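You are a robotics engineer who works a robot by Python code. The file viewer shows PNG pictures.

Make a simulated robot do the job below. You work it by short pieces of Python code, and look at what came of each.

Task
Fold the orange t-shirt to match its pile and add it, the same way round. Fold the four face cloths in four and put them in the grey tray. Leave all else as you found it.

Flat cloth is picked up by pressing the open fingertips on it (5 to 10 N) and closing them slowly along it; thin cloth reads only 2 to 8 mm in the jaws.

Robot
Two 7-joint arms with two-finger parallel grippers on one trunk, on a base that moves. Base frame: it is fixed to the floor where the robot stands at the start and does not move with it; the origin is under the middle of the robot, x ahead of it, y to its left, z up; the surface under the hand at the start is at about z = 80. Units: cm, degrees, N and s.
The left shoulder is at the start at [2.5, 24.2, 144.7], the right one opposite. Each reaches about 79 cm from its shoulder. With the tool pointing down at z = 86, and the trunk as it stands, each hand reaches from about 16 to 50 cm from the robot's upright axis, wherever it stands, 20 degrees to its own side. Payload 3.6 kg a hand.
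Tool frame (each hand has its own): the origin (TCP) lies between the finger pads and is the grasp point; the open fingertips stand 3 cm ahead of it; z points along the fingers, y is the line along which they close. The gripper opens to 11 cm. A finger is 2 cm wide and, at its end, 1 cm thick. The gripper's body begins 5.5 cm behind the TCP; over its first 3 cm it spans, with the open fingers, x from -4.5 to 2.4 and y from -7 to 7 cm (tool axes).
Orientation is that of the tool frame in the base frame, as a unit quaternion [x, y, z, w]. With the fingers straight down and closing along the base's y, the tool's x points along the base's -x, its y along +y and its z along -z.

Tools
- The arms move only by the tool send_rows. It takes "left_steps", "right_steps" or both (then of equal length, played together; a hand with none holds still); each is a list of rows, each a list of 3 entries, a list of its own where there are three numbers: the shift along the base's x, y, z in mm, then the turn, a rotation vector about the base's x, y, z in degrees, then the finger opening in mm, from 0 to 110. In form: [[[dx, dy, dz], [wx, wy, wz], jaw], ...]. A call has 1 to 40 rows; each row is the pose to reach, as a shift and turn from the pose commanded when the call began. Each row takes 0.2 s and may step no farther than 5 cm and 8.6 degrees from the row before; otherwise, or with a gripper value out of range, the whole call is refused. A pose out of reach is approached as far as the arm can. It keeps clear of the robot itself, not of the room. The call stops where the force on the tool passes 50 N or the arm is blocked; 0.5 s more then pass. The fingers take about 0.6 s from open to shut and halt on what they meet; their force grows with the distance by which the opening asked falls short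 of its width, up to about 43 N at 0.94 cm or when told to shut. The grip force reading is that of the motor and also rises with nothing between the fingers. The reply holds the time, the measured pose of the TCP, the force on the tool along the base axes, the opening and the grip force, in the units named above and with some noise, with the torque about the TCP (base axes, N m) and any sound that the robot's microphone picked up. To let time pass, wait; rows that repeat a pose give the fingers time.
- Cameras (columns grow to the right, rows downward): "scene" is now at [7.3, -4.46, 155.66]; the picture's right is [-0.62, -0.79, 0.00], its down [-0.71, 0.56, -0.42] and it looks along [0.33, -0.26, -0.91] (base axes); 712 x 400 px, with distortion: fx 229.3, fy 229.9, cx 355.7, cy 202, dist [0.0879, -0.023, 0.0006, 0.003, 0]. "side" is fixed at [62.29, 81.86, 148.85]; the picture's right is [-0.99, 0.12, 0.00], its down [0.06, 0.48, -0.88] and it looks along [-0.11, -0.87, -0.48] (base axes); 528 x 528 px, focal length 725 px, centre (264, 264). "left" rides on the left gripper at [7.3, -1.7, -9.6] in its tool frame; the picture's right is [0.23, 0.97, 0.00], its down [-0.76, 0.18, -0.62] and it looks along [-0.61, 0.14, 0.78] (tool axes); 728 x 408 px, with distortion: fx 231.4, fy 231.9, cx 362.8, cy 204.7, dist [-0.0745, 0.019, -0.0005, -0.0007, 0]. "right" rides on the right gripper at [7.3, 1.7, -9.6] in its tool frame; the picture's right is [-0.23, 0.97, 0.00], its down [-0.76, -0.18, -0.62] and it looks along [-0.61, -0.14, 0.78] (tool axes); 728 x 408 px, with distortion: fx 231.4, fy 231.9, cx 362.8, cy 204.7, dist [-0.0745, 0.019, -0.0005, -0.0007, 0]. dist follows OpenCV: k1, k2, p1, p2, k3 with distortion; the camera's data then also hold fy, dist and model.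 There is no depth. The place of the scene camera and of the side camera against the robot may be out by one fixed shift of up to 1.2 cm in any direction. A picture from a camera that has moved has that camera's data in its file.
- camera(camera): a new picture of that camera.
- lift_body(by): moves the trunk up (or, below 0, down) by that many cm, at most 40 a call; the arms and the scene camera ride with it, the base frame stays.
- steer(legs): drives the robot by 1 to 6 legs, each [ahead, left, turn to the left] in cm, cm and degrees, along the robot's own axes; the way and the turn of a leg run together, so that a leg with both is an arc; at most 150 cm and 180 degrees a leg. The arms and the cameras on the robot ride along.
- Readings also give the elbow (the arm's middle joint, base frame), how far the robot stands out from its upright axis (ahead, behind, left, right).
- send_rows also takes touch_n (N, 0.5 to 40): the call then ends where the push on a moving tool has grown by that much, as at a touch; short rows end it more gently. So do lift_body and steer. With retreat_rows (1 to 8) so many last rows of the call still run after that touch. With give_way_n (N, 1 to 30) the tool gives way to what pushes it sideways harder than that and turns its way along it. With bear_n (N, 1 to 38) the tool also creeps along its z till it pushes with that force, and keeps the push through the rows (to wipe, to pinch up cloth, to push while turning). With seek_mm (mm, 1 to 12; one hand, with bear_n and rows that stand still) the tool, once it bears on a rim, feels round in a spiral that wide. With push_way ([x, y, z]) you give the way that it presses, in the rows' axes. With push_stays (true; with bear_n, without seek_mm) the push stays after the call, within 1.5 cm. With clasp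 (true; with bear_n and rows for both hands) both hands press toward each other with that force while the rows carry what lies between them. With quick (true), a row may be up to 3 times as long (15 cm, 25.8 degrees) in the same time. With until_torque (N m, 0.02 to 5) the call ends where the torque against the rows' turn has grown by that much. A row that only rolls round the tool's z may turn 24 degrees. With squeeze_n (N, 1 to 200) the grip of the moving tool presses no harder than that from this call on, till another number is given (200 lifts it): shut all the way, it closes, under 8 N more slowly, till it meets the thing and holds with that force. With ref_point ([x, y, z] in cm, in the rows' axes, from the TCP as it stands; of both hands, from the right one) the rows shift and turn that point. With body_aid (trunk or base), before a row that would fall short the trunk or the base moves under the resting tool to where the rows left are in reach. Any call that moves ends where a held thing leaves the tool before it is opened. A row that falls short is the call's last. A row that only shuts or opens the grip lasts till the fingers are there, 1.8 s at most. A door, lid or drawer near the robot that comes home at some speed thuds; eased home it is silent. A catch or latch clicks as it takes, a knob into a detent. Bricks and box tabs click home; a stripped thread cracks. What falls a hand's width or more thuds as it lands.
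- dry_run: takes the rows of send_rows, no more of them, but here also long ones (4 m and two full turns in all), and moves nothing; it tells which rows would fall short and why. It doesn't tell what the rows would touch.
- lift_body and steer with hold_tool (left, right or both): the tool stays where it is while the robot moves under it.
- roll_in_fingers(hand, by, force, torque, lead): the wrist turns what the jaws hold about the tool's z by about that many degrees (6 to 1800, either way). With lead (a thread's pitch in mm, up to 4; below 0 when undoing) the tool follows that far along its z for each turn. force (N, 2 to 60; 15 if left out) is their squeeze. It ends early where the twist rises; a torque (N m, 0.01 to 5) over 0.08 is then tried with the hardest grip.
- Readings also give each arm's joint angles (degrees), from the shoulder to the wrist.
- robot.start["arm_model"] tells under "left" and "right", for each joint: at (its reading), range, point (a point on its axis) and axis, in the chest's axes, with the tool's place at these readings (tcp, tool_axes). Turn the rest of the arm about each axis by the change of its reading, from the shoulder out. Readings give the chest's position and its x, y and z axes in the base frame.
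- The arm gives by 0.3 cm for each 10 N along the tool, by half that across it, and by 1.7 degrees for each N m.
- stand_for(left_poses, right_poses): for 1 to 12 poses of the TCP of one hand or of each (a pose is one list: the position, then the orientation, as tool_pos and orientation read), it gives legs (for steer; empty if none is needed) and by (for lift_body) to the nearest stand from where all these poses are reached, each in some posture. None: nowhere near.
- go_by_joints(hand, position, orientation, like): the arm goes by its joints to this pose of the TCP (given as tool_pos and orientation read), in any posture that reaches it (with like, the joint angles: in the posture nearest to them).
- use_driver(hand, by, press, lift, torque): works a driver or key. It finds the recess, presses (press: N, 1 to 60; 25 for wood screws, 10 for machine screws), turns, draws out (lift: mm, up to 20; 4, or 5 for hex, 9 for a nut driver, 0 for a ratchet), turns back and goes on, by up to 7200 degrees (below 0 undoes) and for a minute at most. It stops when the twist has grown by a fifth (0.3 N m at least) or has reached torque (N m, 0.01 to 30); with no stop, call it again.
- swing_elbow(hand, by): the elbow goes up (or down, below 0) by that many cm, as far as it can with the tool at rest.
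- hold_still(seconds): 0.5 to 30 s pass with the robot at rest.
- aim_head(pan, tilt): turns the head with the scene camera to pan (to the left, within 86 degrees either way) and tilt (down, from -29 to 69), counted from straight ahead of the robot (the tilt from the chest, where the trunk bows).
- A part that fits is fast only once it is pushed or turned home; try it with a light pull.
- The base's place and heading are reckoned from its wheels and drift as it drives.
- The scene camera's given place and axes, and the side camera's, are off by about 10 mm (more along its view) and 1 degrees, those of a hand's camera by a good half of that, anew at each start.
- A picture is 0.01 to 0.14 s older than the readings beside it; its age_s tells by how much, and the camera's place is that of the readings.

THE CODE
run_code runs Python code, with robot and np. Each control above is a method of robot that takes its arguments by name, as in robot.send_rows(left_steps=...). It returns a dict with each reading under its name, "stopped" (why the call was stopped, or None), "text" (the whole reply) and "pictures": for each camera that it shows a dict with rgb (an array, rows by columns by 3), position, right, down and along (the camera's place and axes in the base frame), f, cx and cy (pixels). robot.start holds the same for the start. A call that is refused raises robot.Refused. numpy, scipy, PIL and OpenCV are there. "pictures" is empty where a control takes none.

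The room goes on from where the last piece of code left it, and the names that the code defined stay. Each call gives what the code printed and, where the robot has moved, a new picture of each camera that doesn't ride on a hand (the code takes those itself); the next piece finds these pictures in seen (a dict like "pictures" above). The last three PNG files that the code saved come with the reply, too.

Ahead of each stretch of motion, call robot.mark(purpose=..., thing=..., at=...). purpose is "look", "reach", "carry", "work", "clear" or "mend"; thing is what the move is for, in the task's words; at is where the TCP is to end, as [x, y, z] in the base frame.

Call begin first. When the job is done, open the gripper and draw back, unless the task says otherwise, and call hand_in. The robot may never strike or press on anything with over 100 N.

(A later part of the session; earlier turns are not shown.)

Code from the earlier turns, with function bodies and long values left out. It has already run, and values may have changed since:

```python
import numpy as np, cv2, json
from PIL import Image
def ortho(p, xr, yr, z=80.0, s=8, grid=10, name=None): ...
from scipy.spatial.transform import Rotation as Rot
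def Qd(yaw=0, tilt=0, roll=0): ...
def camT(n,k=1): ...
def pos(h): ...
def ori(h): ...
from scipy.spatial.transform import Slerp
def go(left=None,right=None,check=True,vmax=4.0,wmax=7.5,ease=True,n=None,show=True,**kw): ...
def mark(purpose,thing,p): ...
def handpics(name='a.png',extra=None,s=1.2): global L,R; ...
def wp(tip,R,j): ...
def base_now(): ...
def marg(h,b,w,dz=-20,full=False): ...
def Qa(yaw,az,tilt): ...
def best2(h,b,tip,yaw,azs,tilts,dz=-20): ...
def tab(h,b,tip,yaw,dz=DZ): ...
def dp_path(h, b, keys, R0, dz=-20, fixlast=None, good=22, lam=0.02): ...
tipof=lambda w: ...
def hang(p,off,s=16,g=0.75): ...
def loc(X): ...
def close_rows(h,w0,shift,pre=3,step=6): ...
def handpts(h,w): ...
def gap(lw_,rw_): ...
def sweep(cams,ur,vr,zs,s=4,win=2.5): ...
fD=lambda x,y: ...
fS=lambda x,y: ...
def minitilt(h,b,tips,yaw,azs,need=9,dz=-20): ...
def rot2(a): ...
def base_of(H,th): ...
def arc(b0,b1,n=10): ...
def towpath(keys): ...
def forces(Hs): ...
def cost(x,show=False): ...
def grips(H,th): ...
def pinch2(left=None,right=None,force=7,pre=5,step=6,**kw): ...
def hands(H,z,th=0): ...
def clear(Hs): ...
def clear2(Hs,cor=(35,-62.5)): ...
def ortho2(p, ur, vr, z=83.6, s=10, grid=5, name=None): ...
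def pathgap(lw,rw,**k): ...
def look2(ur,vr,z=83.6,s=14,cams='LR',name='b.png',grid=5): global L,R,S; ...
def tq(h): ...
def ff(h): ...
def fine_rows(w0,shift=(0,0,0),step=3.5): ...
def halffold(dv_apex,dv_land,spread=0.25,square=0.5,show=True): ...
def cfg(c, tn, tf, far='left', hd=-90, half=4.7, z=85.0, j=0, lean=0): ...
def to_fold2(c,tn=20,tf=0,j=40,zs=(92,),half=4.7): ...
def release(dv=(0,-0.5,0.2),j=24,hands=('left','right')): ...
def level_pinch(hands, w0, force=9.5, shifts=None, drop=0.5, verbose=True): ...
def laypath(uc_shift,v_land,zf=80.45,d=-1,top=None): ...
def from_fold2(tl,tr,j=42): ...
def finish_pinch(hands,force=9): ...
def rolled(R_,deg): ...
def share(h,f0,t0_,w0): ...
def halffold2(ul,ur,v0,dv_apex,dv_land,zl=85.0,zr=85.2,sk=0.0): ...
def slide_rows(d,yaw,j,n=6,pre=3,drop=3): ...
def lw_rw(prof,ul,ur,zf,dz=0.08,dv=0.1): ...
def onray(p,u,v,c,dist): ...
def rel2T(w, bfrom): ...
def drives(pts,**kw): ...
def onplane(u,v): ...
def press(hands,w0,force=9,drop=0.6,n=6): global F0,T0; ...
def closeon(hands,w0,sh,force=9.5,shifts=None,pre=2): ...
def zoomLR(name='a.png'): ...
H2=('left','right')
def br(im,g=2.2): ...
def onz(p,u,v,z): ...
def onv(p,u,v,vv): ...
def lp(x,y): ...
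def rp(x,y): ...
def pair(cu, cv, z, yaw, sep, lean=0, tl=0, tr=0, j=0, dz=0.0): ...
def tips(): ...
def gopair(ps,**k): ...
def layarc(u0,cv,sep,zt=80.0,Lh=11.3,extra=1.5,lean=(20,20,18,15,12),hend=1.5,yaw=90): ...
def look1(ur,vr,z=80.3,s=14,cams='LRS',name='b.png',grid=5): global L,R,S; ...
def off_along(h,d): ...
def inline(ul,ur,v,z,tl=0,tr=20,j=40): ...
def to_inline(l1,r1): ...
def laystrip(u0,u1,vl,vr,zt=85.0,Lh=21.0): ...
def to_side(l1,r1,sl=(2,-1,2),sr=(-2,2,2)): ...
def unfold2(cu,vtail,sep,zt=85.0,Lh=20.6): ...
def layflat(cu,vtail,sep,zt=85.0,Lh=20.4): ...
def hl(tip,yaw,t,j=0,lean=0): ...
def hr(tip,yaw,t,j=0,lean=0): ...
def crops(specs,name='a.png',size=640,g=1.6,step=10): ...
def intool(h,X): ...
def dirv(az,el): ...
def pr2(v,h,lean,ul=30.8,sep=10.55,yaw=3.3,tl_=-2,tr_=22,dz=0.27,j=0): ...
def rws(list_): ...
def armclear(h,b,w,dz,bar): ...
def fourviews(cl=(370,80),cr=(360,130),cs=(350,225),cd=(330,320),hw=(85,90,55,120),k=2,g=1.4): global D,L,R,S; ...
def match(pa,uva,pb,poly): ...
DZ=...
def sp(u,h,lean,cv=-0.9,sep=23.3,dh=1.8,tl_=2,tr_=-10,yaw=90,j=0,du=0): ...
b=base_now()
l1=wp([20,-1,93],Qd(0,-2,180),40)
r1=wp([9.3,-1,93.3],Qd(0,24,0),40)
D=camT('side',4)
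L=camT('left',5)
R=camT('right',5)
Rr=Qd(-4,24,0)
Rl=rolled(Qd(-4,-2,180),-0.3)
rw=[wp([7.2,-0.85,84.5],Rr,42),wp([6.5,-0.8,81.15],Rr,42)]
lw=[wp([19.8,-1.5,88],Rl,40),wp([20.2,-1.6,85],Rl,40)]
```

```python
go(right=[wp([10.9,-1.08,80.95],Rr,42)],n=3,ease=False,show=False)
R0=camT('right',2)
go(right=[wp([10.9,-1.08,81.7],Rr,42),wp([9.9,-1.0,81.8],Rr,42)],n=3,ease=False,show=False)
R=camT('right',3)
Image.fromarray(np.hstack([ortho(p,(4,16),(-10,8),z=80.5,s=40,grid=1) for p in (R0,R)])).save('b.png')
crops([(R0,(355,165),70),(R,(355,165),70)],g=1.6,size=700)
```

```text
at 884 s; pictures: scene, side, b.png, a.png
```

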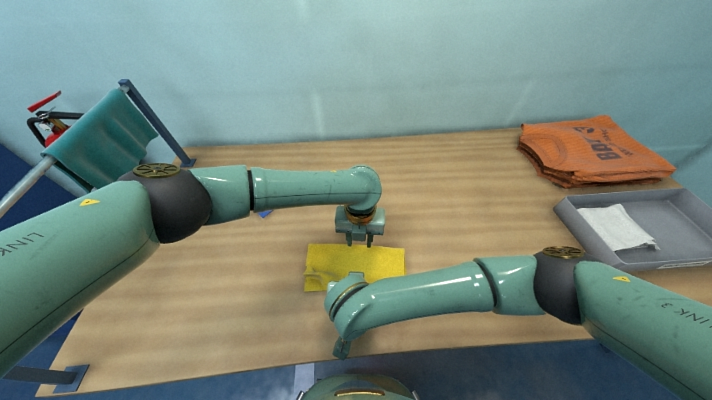

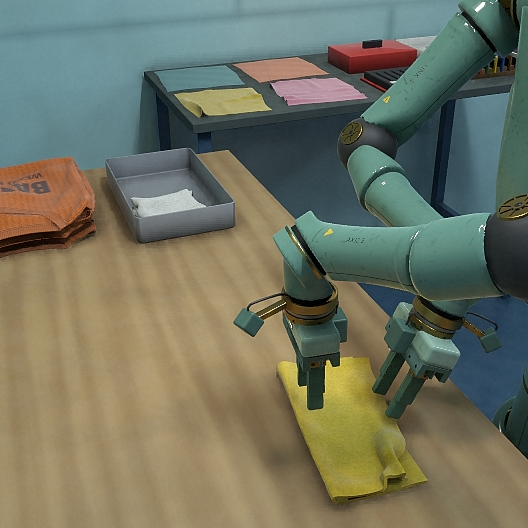

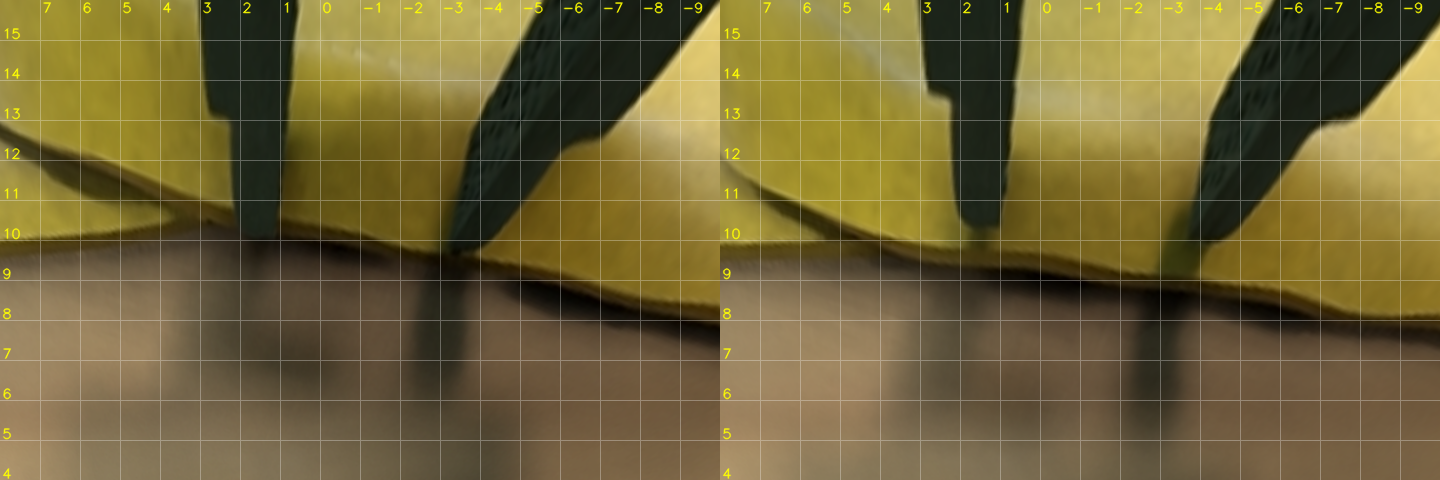

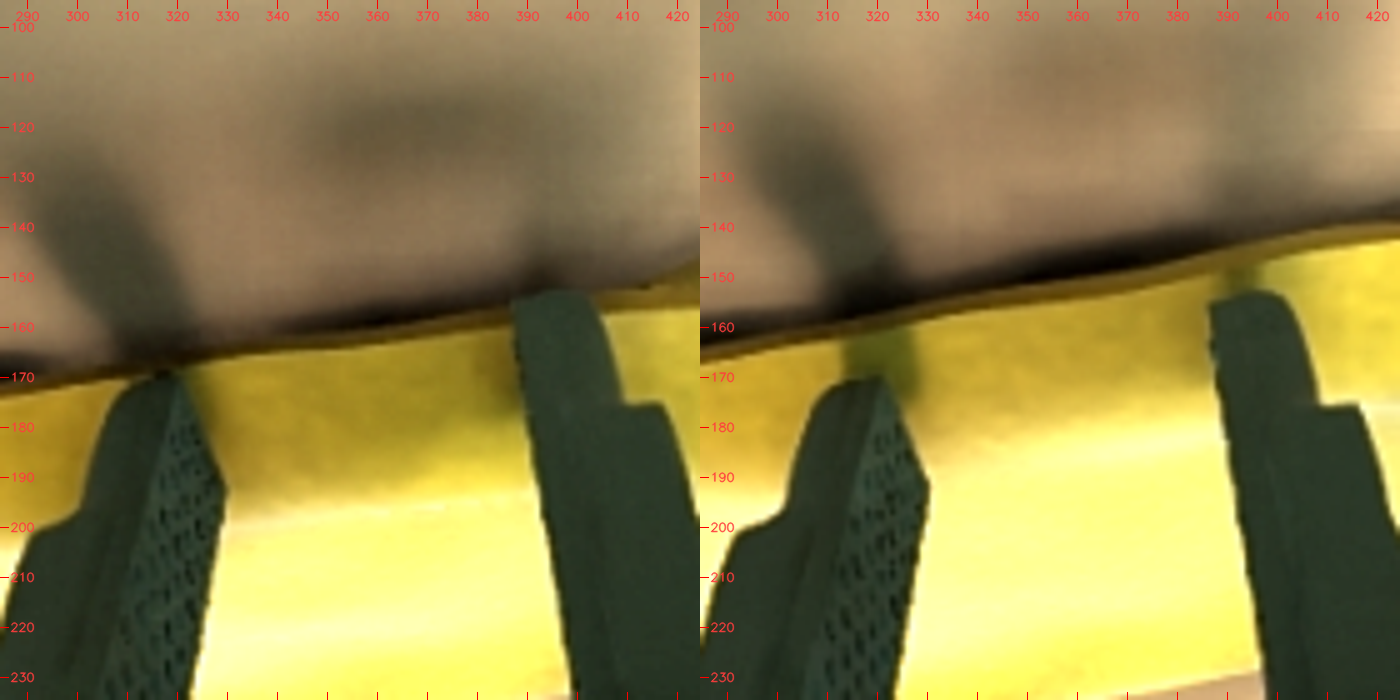

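```python
look1((2,28),(-20,20),z=80.8,s=14,cams='LRS',grid=2); print(tips())
```

```text
(array([20.1604979, -1.5757084, 84.9515357]), array([ 9.9629144 , -1.06341887, 81.83931005]))
at 884 s; pictures: b.png
```

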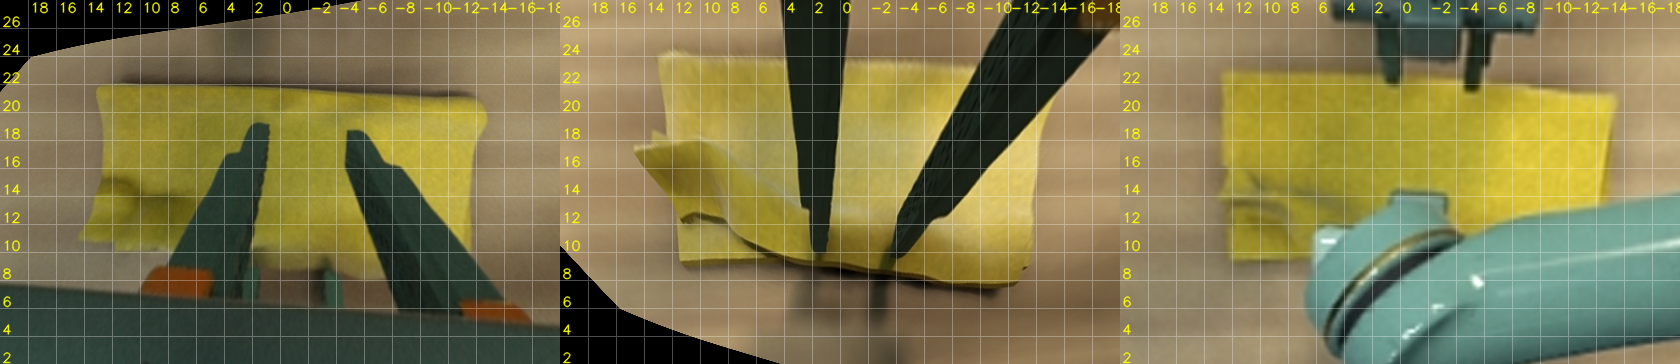

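```python
l1=wp([20.7,-0.6,81.5],rolled(Qd(-2,-2,180),-0.3),42); r1=wp([11.1,-0.45,81.9],Qd(-2,22,0),42)
print(gap(l1,r1))
mark('reach','yellow face cloth',l1[0])
go(left=[l1],right=[r1],show=False)
sh=press(H2,42,10,{'left':0.9,'right':0.9})
closeon(H2,42,sh,force=10)
handpics(); zoomLR('b.png')
```

```text
4.778091991804273
{'left': (np.float64(10.5), np.float64(0.02), np.float64(83.33)), 'right': (np.float64(9.2), np.float64(-0.22), np.float64(83.57))}
stopped None [('left', 0.78, 25.7), ('right', 0.69, 23.4)] t 895.1
at 895 s; pictures: scene, side, a.png, b.png
```

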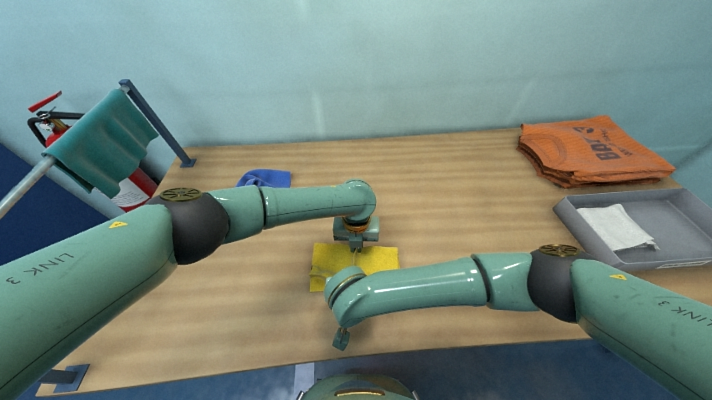

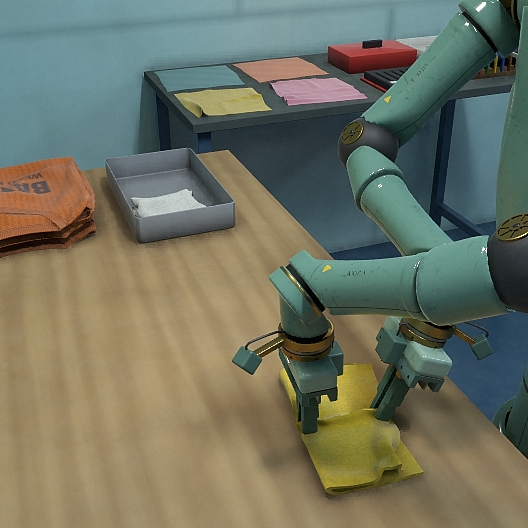

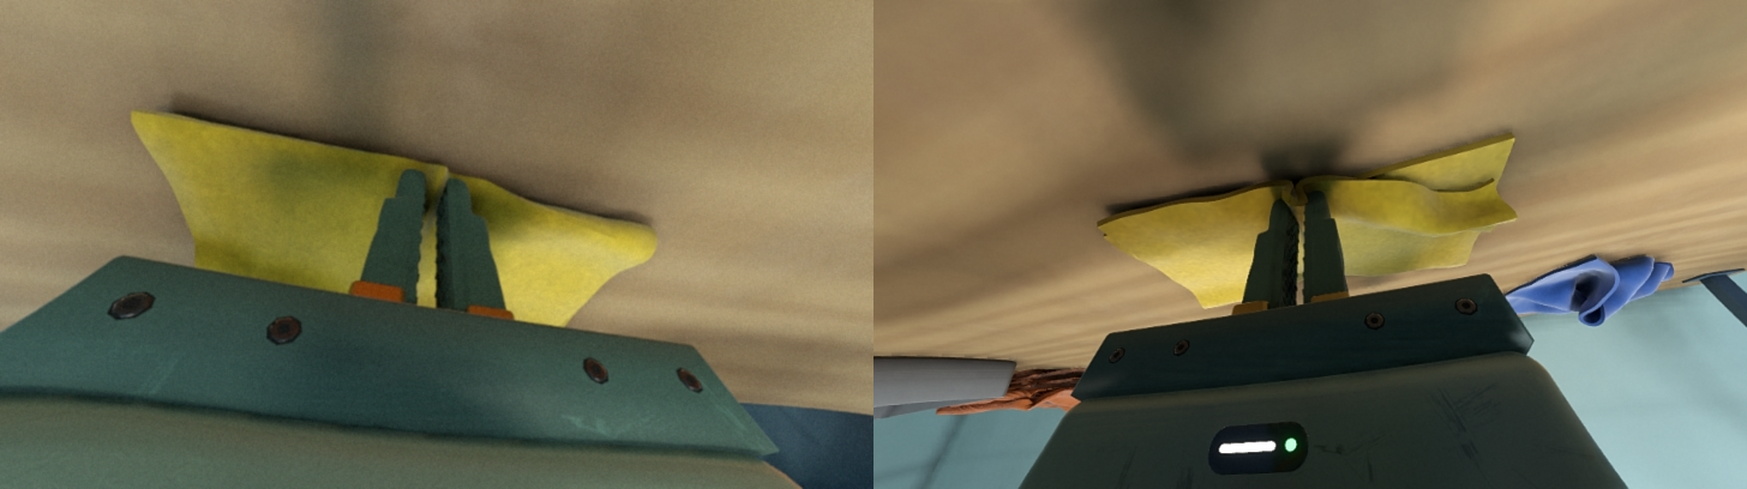

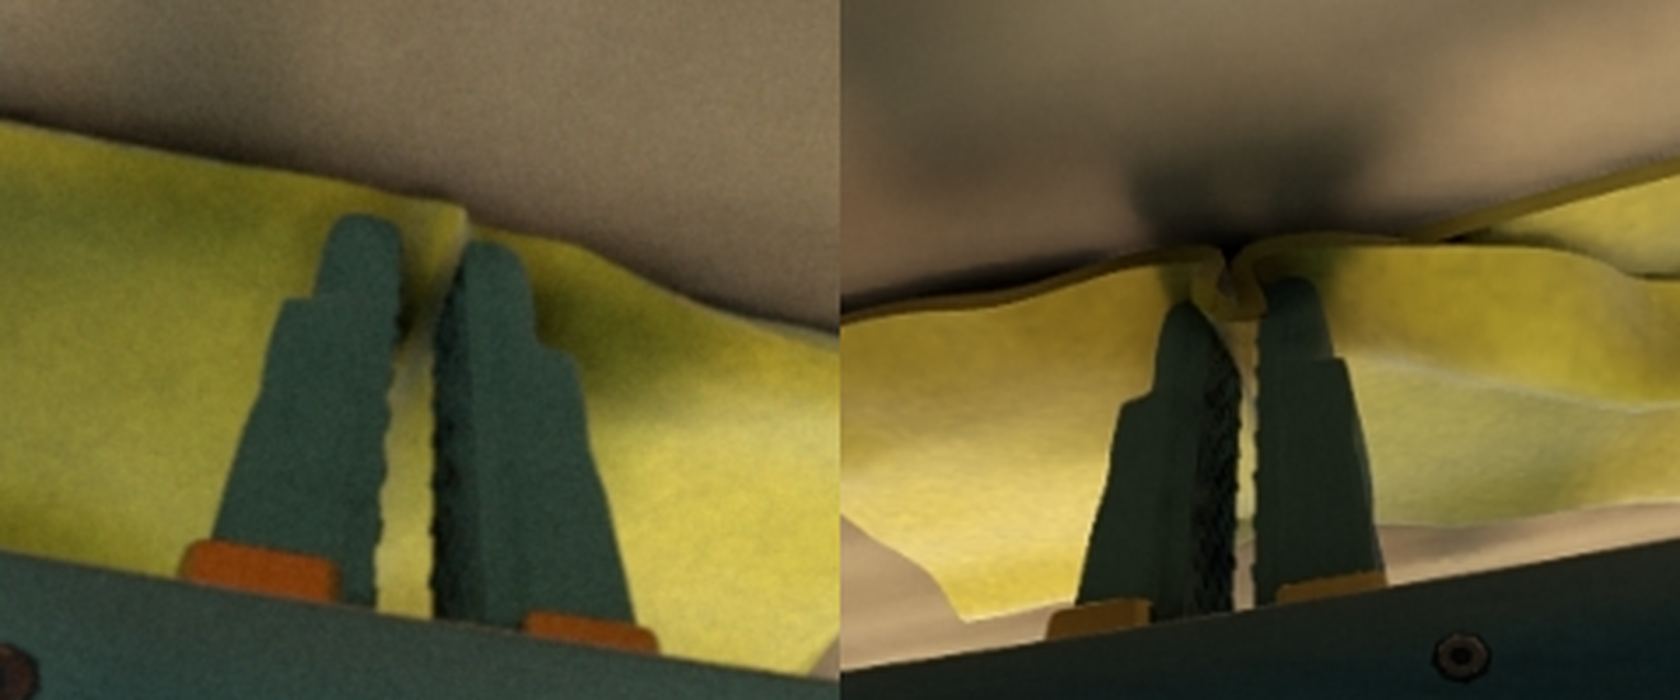

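```python
tl,tr=tips(); print(tl,tr); d=tl-tr
mark('carry','yellow face cloth',[26.4,1,103])
lw=[wp(tl+[0,0,3],ori('left'),0),wp(tl+[1,0.3,11],ori('left'),0),wp([26.0,1.5,100],Qd(0,-2,180),0)]
rw=[wp(tr+[0,0,3],ori('right'),0),wp(tr+[0.8,0.3,11],ori('right'),0),wp([26.0-d[0]-0.4,1.5,100-d[2]],Qd(0,22,0),0)]
go(left=lw,right=rw,vmax=3.0)
handpics(); D=camT('side',2); Image.fromarray(D['rgb'][220:480,190:450]).resize((780,780),Image.LANCZOS).save('b.png')
```

```text
[20.72846822 -0.69716095 80.36217187] [11.10261977 -0.34751466 80.80122804]
t 897.3 stopped None
  left T [ 26.09   1.6  102.6 ] F [-2.5, -0.9, -0.3] w 0.74 g 23.3 elb [ 11.1  25.5 126. ] q [84.8, 9.6, -94.3, 71.8, 116.3, -99.9, -86.7]
  right T [ 14.98   1.5  102.89] F [2.8, 0.3, -0.7] w 0.67 g 22.8 elb [  8.6 -27.2 117.3] q [67.0, 9.1, -84.3, 108.7, 88.2, -126.0, 137.2]
  base [-0.12, -1.04, 14.8] [-24.1  -1. ] chest [2.33, -0.51, 131.01] [0.9659, 0.2517, -0.0604] out [60.0, 30.0, 33.0, 32.0]
   {"left joints allow a turn about the tool's z of": [90.0, -290.0], "right joints allow a turn about the tool's z of": [30.0, -310.0]}
at 899 s; pictures: scene, side, a.png, b.png
```

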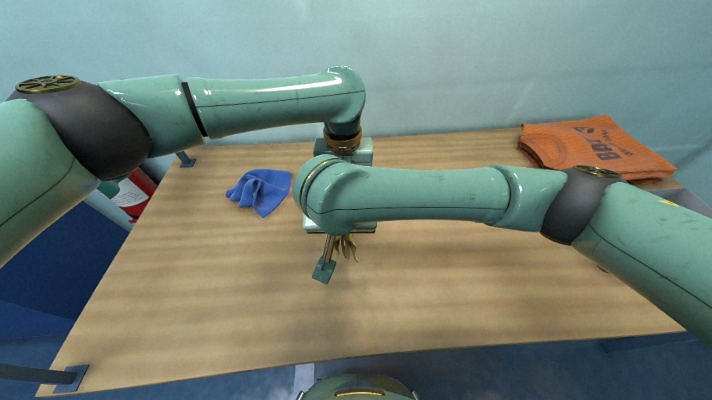

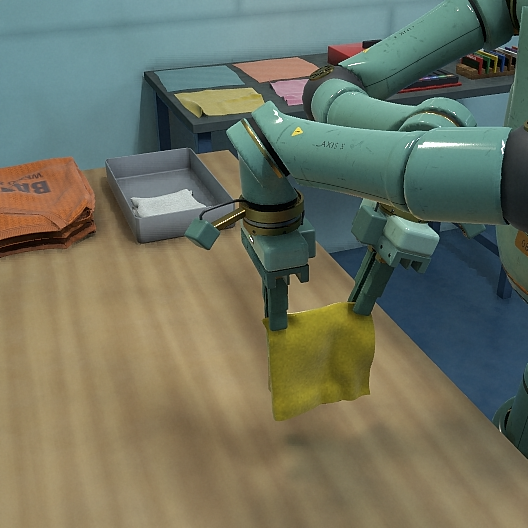

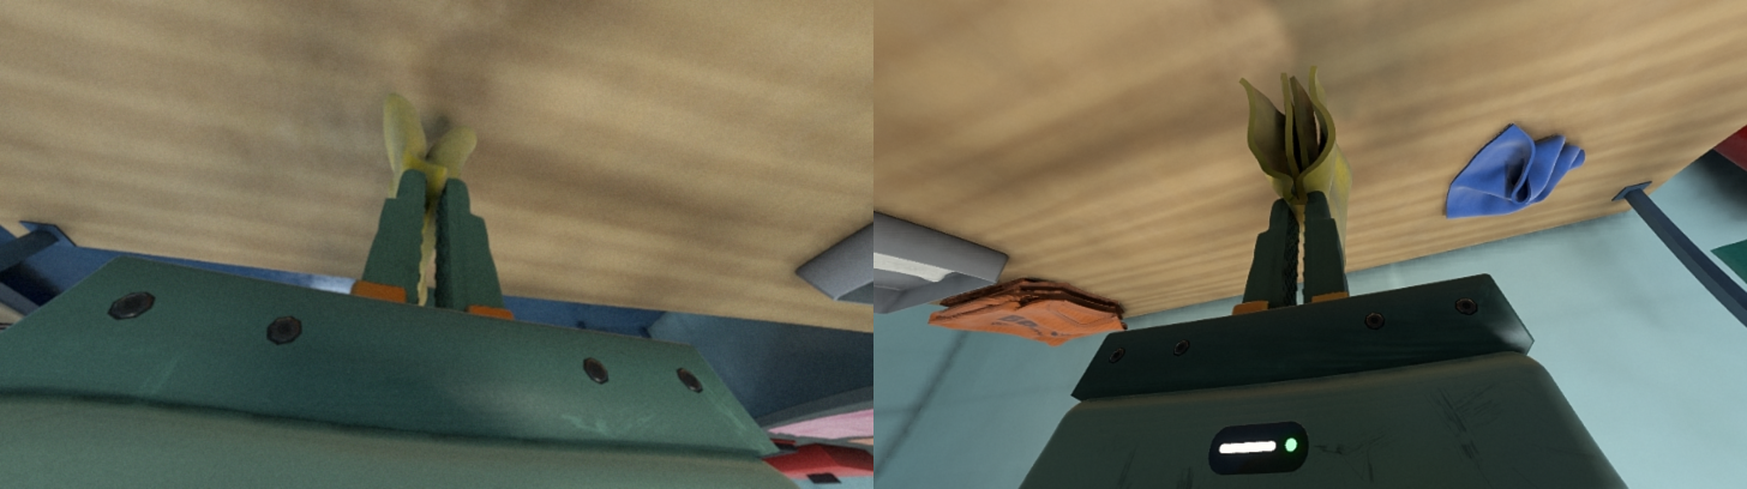

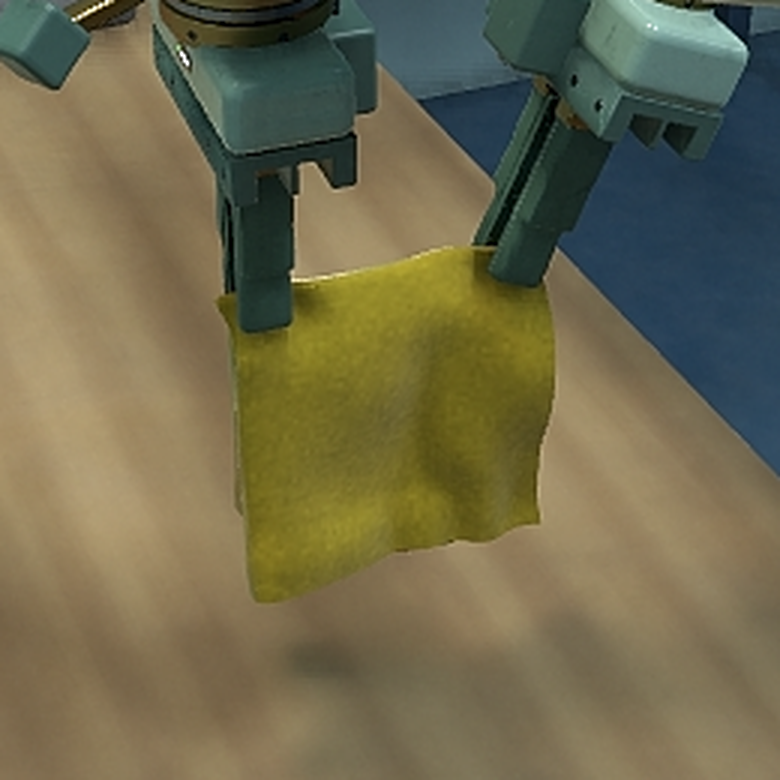

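```python
mark('carry','yellow face cloth',[30,-83,103])
drives([(-20.8,-86,0)])
look1((8,42),(-103,-58),z=80.5,s=12,cams='LRS'); handpics(); print(tips())
```

```text
[[  3.  -85.   -0.4]]
t 904.0 stopped None
  left T [ 28.29 -82.44 102.61] F [-2.5, -0.7, -0.2] w 0.74 g 23.1 elb [ 13.4 -58.5 126. ] q [84.8, 9.5, -94.4, 71.7, 116.3, -99.9, -86.6]
  right T [ 17.2  -82.5  102.88] F [2.7, 0.4, -0.7] w 0.67 g 22.6 elb [  10.7 -111.2  117.3] q [67.0, 9.2, -84.3, 108.8, 88.2, -125.9, 137.1]
  base [23.03, -81.54, 14.4] [-21.7 -84.7] chest [25.31, -81.1, 130.99] [0.9671, 0.2471, -0.0603] out [60.0, 31.0, 33.0, 32.0]
(array([ 28.17764282, -82.43126695,  99.61217243]), array([ 18.29016011, -82.51349542, 100.08617092]))
at 904 s; pictures: scene, side, b.png, a.png
```

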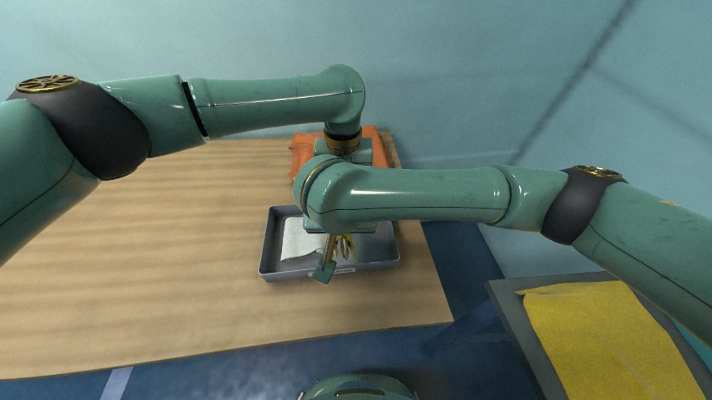

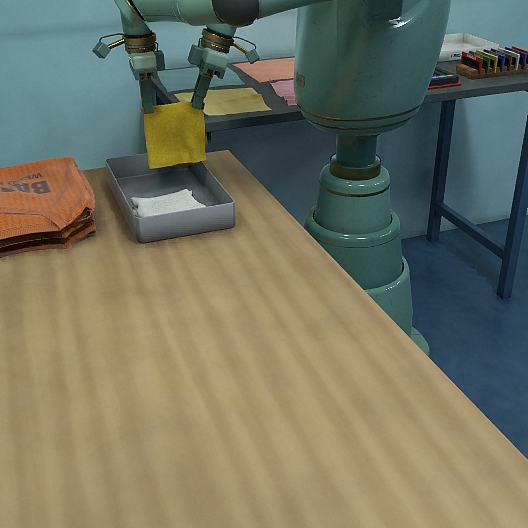

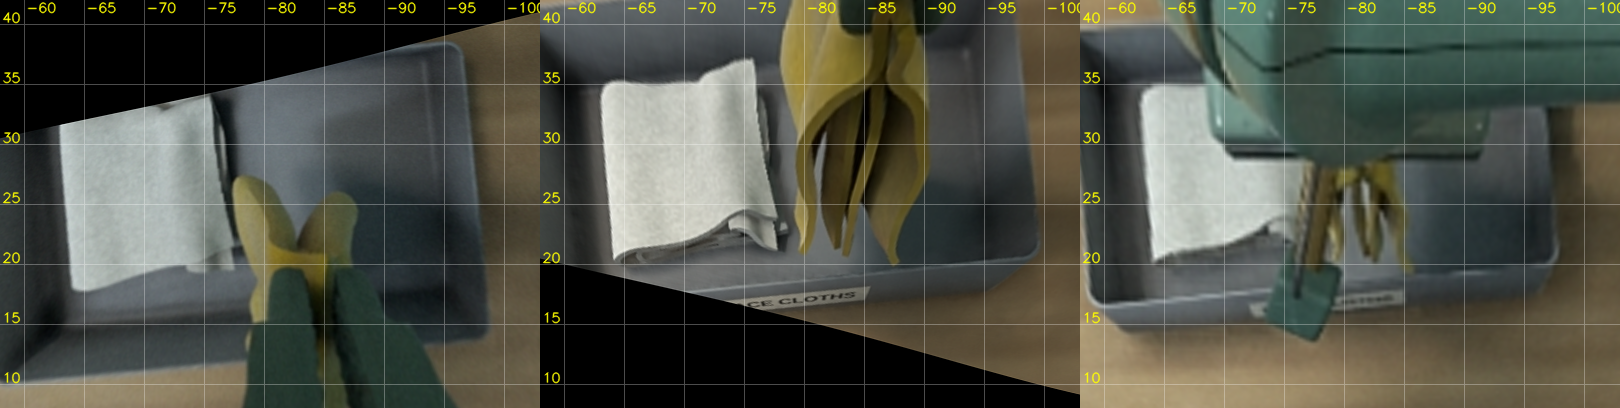

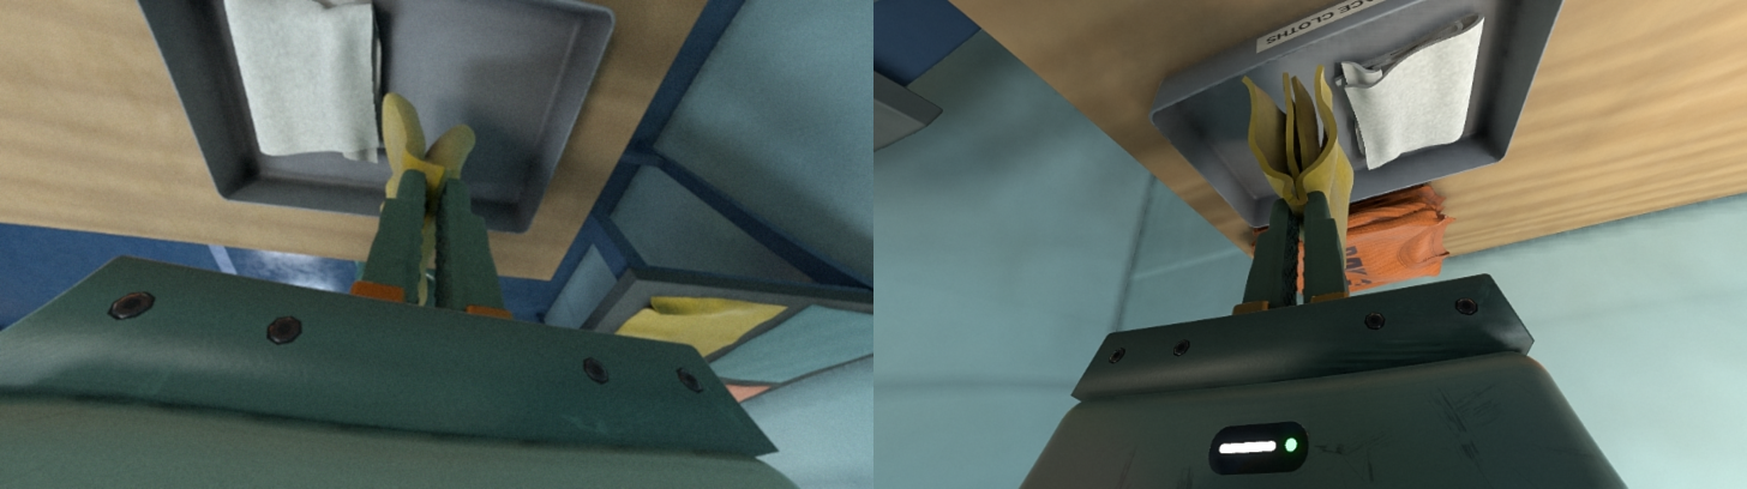

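```python
b=base_now(); zf=80.45
def pr3(v,h,lean,ul=30.4,tl_=0,tr_=23): return pr2(v,h,lean,ul=ul,sep=9.7,yaw=4.5,tl_=tl_,tr_=tr_,dz=0.4)
ps=[pr3(-80.6,13.8,14,29.7,3,24),pr3(-83.2,11.3,16,29.9,3,24),pr3(-86.3,8.7,12,30.1,3,24),pr3(-89.3,5.2,6,30.3,3,24),pr3(-91.5,1.7,0,30.4,2,24)]
print([round(marg('left',b,p[0],DZ)) for p in ps],[round(marg('right',b,p[1],DZ)) for p in ps],[round(gap(*p),1) for p in ps])
mark('carry','yellow face cloth into the grey tray',ps[-1][0][0])
gopair(ps,vmax=2.2)
look1((14,38),(-99,-72),z=81.3,s=24,cams='LR',grid=1); handpics()
```

```text
[22, 11, 5, -2, -8] [35, 34, 36, 39, 45] [np.float64(4.3), np.float64(4.3), np.float64(4.3), np.float64(4.3), np.float64(4.5)]
Traceback (most recent call last):
  File "code295", line 6, in <module>
    gopair(ps,vmax=2.2)
    ~~~~~~^^^^^^^^^^^^^
  File "code208", line 6, in gopair
    def gopair(ps,**k): return go(left=[p[0] for p in ps],right=[p[1] for p in ps],**k)
                               ~~^^^^^^^^^^^^^^^^^^^^^^^^^^^^^^^^^^^^^^^^^^^^^^^^^^^^^^
  File "code10", line 76, in go
    if 'every row is in reach' not in t: raise RuntimeError(t)
                                         ^^^^^^^^^^^^^^^^^^^^^
RuntimeError: left hand would fall short: row 9, 10, 11, 12 (row 9: joint 2 at its end (1 is at the shoulder); short by 0.4 cm and 0.0 degrees; the last pose is in reach with the trunk moved by -15.0 cm; with body_aid the robot looks for a place from which the rows are in reach)
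at 904 s; pictures: scene, side
```

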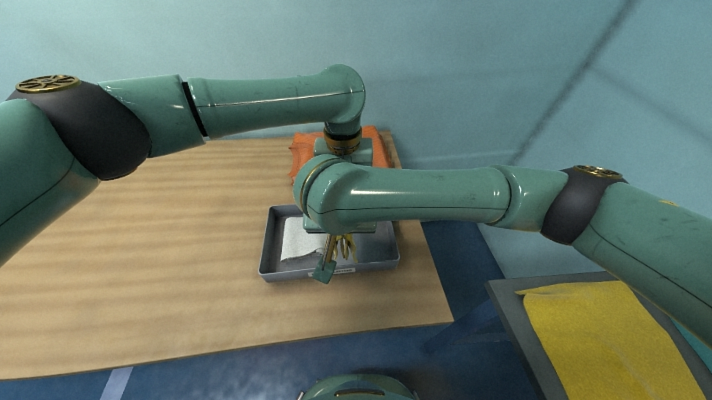

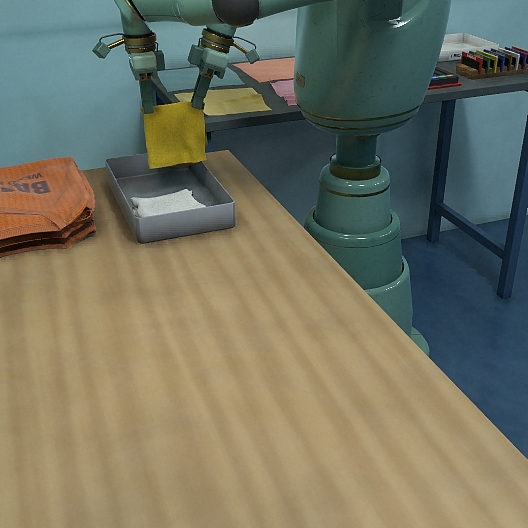

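```python
bb=(-20.7,-91.5,0); print([round(marg('left',bb,p[0],DZ)) for p in ps],[round(marg('right',bb,p[1],DZ)) for p in ps])
drives([bb],hold_tool='both'); b=base_now(); print(tips())
look1((8,42),(-103,-58),z=80.5,s=12,cams='LRS')
print([round(marg('left',b,p[0],DZ)) for p in ps],[round(marg('right',b,p[1],DZ)) for p in ps])
```

```text
[37, 27, 21, 15, 8] [29, 34, 37, 38, 37]
[[ 1.  -6.8  0. ]]
t 906.2 stopped None
  left T [ 28.26 -82.41 102.62] F [-2.1, -0.7, -0.3] w 0.74 g 23.1 elb [ 13.2 -58.6 126.1] q [84.6, 21.9, -94.1, 83.4, 115.2, -99.8, -87.2]
  right T [ 17.2  -82.44 102.84] F [2.4, 0.1, -0.5] w 0.67 g 22.9 elb [  11.4 -111.2  117.7] q [67.9, -3.2, -86.0, 97.3, 87.7, -125.4, 138.7]
  base [25.6, -88.02, 14.3] [-20.8 -91.6] chest [27.87, -87.41, 131.0] [0.9673, 0.2465, -0.0604] out [60.0, 31.0, 40.0, 30.0]
(array([ 28.14387329, -82.40194769,  99.62217243]), array([ 18.29539567, -82.45289353, 100.04617092]))
[37, 27, 21, 15, 8] [28, 34, 37, 38, 37]
at 909 s; pictures: scene, side, b.png
```

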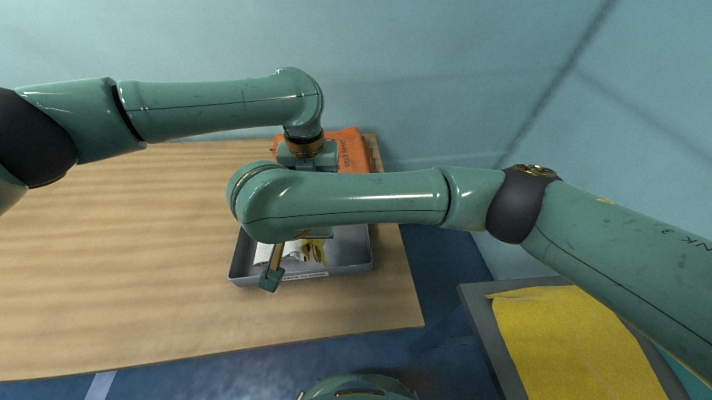

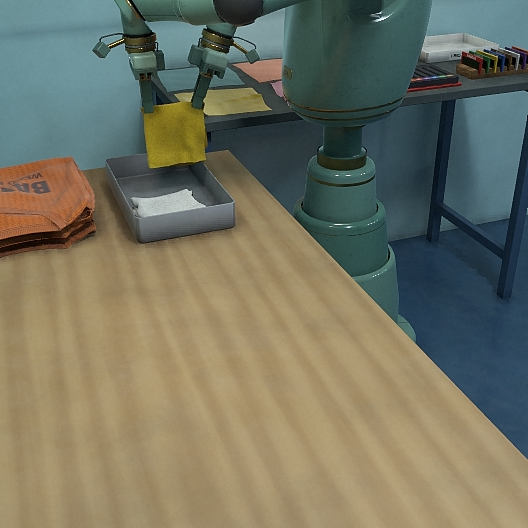

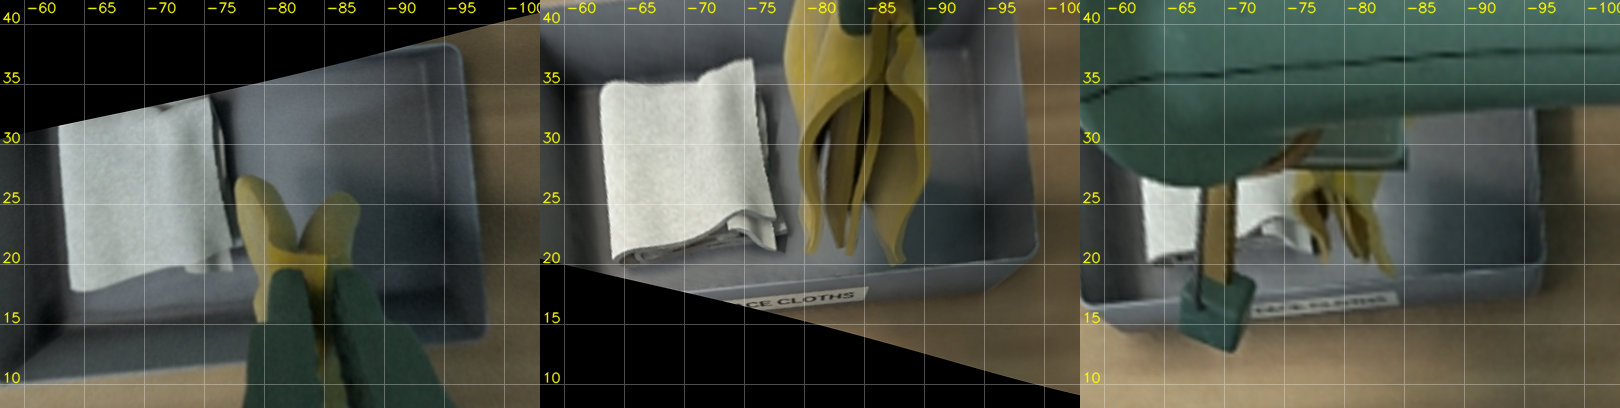

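```python
ps[0]=pr3(-80.8,14.2,14,30.0,3,24); ps[1]=pr3(-83.2,11.3,16,30.2,3,24)
mark('carry','yellow face cloth into the grey tray',ps[-1][0][0])
gopair(ps,vmax=2.2)
look1((14,38),(-99,-72),z=81.3,s=24,cams='LR',grid=1); handpics()
```

```text
t 911.4 stopped None
  left T [ 30.21 -91.53  85.22] F [-0.7, -0.5, 2.0] w 0.69 g 21.2 elb [ 10.5 -73.4 116.2] q [65.4, -5.6, -95.5, 39.2, 93.7, -78.3, -103.1]
  right T [ 19.47 -92.32  85.42] F [1.5, 0.1, 0.9] w 0.64 g 21.8 elb [   6.1 -120.5  109.7] q [50.5, 13.8, -92.4, 91.7, 50.1, -90.6, 110.1]
  base [25.6, -88.01, 14.3] [-20.8 -91.6] chest [27.83, -87.44, 131.02] [0.9673, 0.2465, -0.0599] out [61.0, 31.0, 30.0, 34.0]
   {"left joints allow a turn about the tool's z of": [70.0, -270.0], "right joints allow a turn about the tool's z of": [100.0, -310.0]}
at 911 s; pictures: scene, side, b.png, a.png
```

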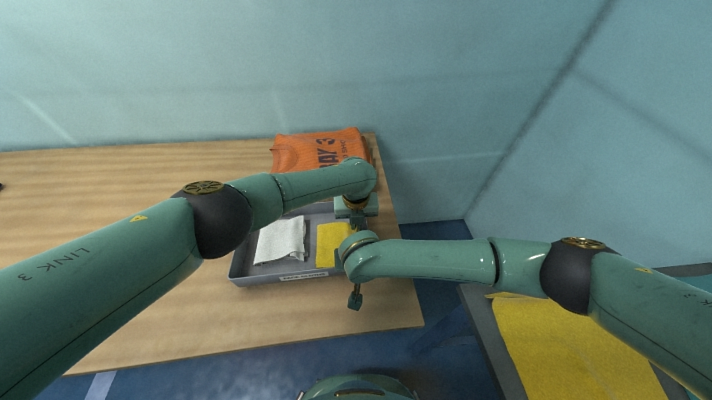

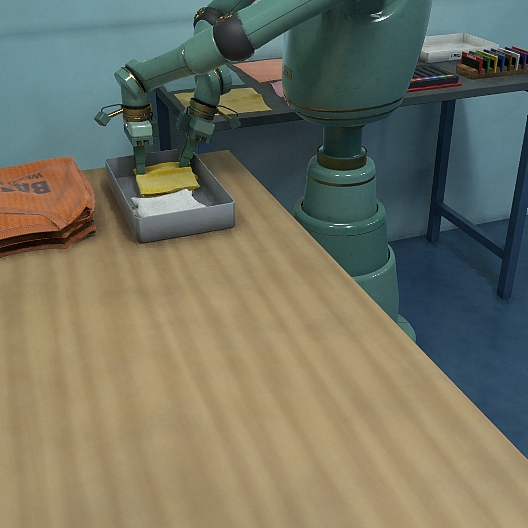

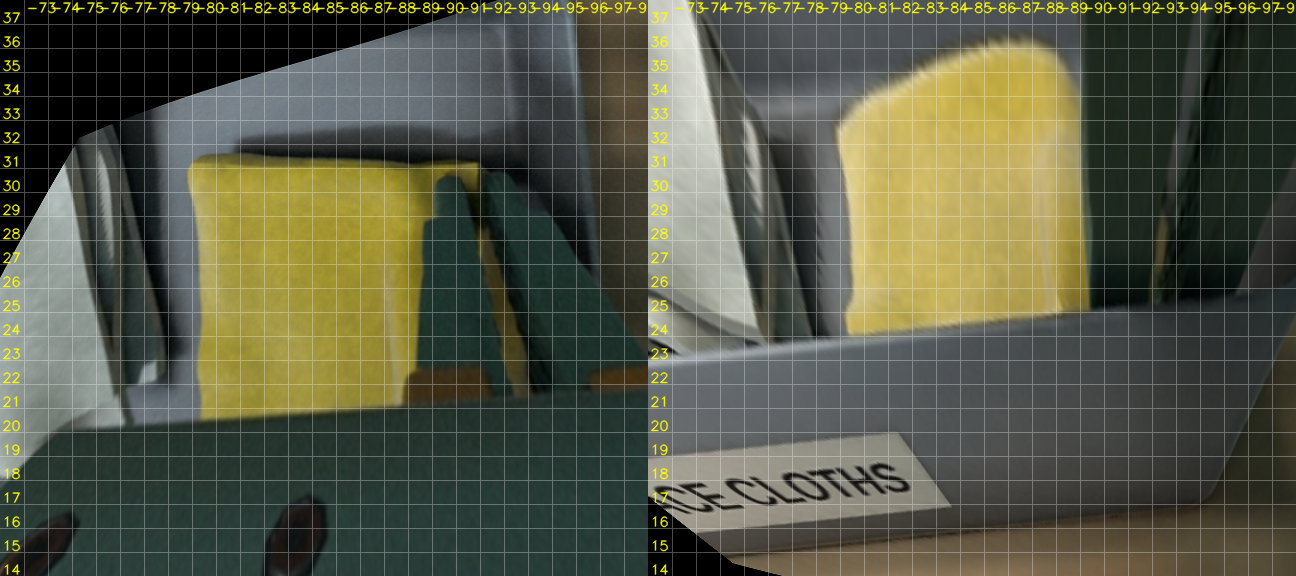

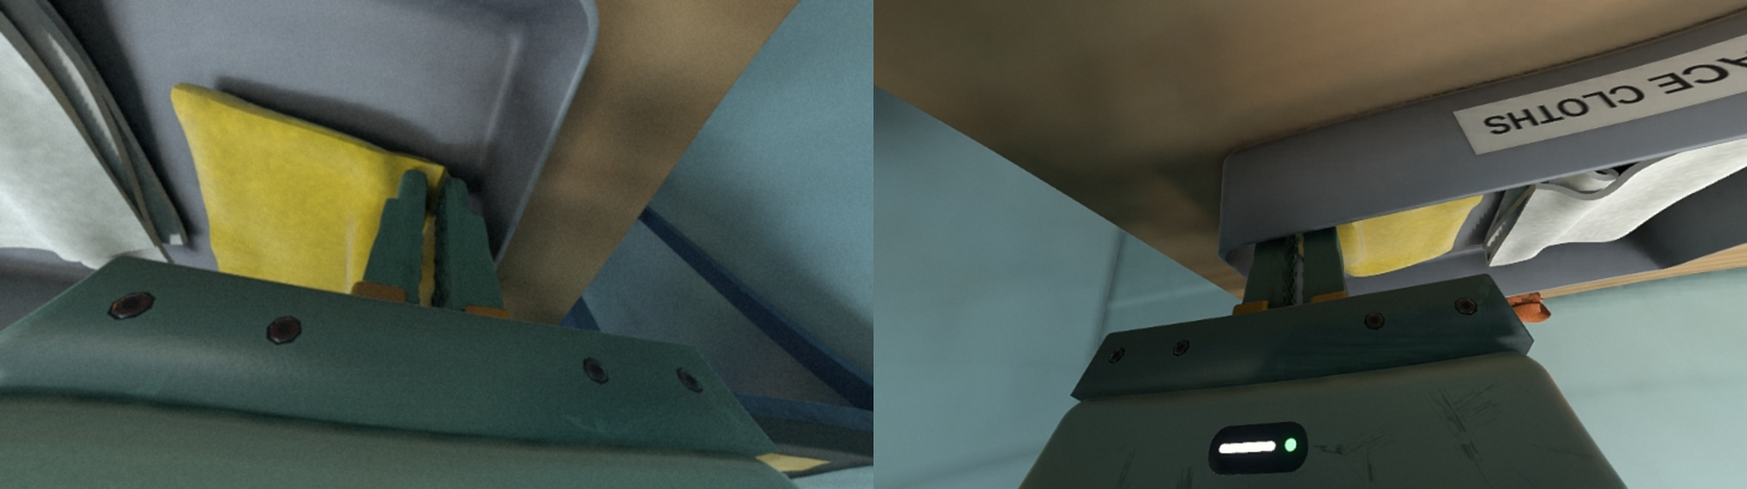

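```python
mark('clear','yellow face cloth',pos('left')+[0,0,12])
go(left=[(pos('left')+[0,0.15,0.3],ori('left'),20)],right=[(pos('right')+[0,0.15,0.3],ori('right'),20)],n=3,ease=False,show=False)
go(left=[(pos('left')+[0,0,3.5],ori('left'),21),(pos('left')+[-1.5,2.5,11],ori('left'),34)],right=[(off_along('right',3.5),ori('right'),21),(pos('right')+[-2.0,2.5,11],ori('right'),34)],show=False)
look1((14,38),(-99,-72),z=81.5,s=24,cams='LR',grid=1); D=camT('side',3)
crops([(L,(345,100),75),(R,(370,90),75),(D,(170,190),45)],size=560,g=1.4)
```

```text
at 914 s; pictures: scene, side, b.png, a.png
```

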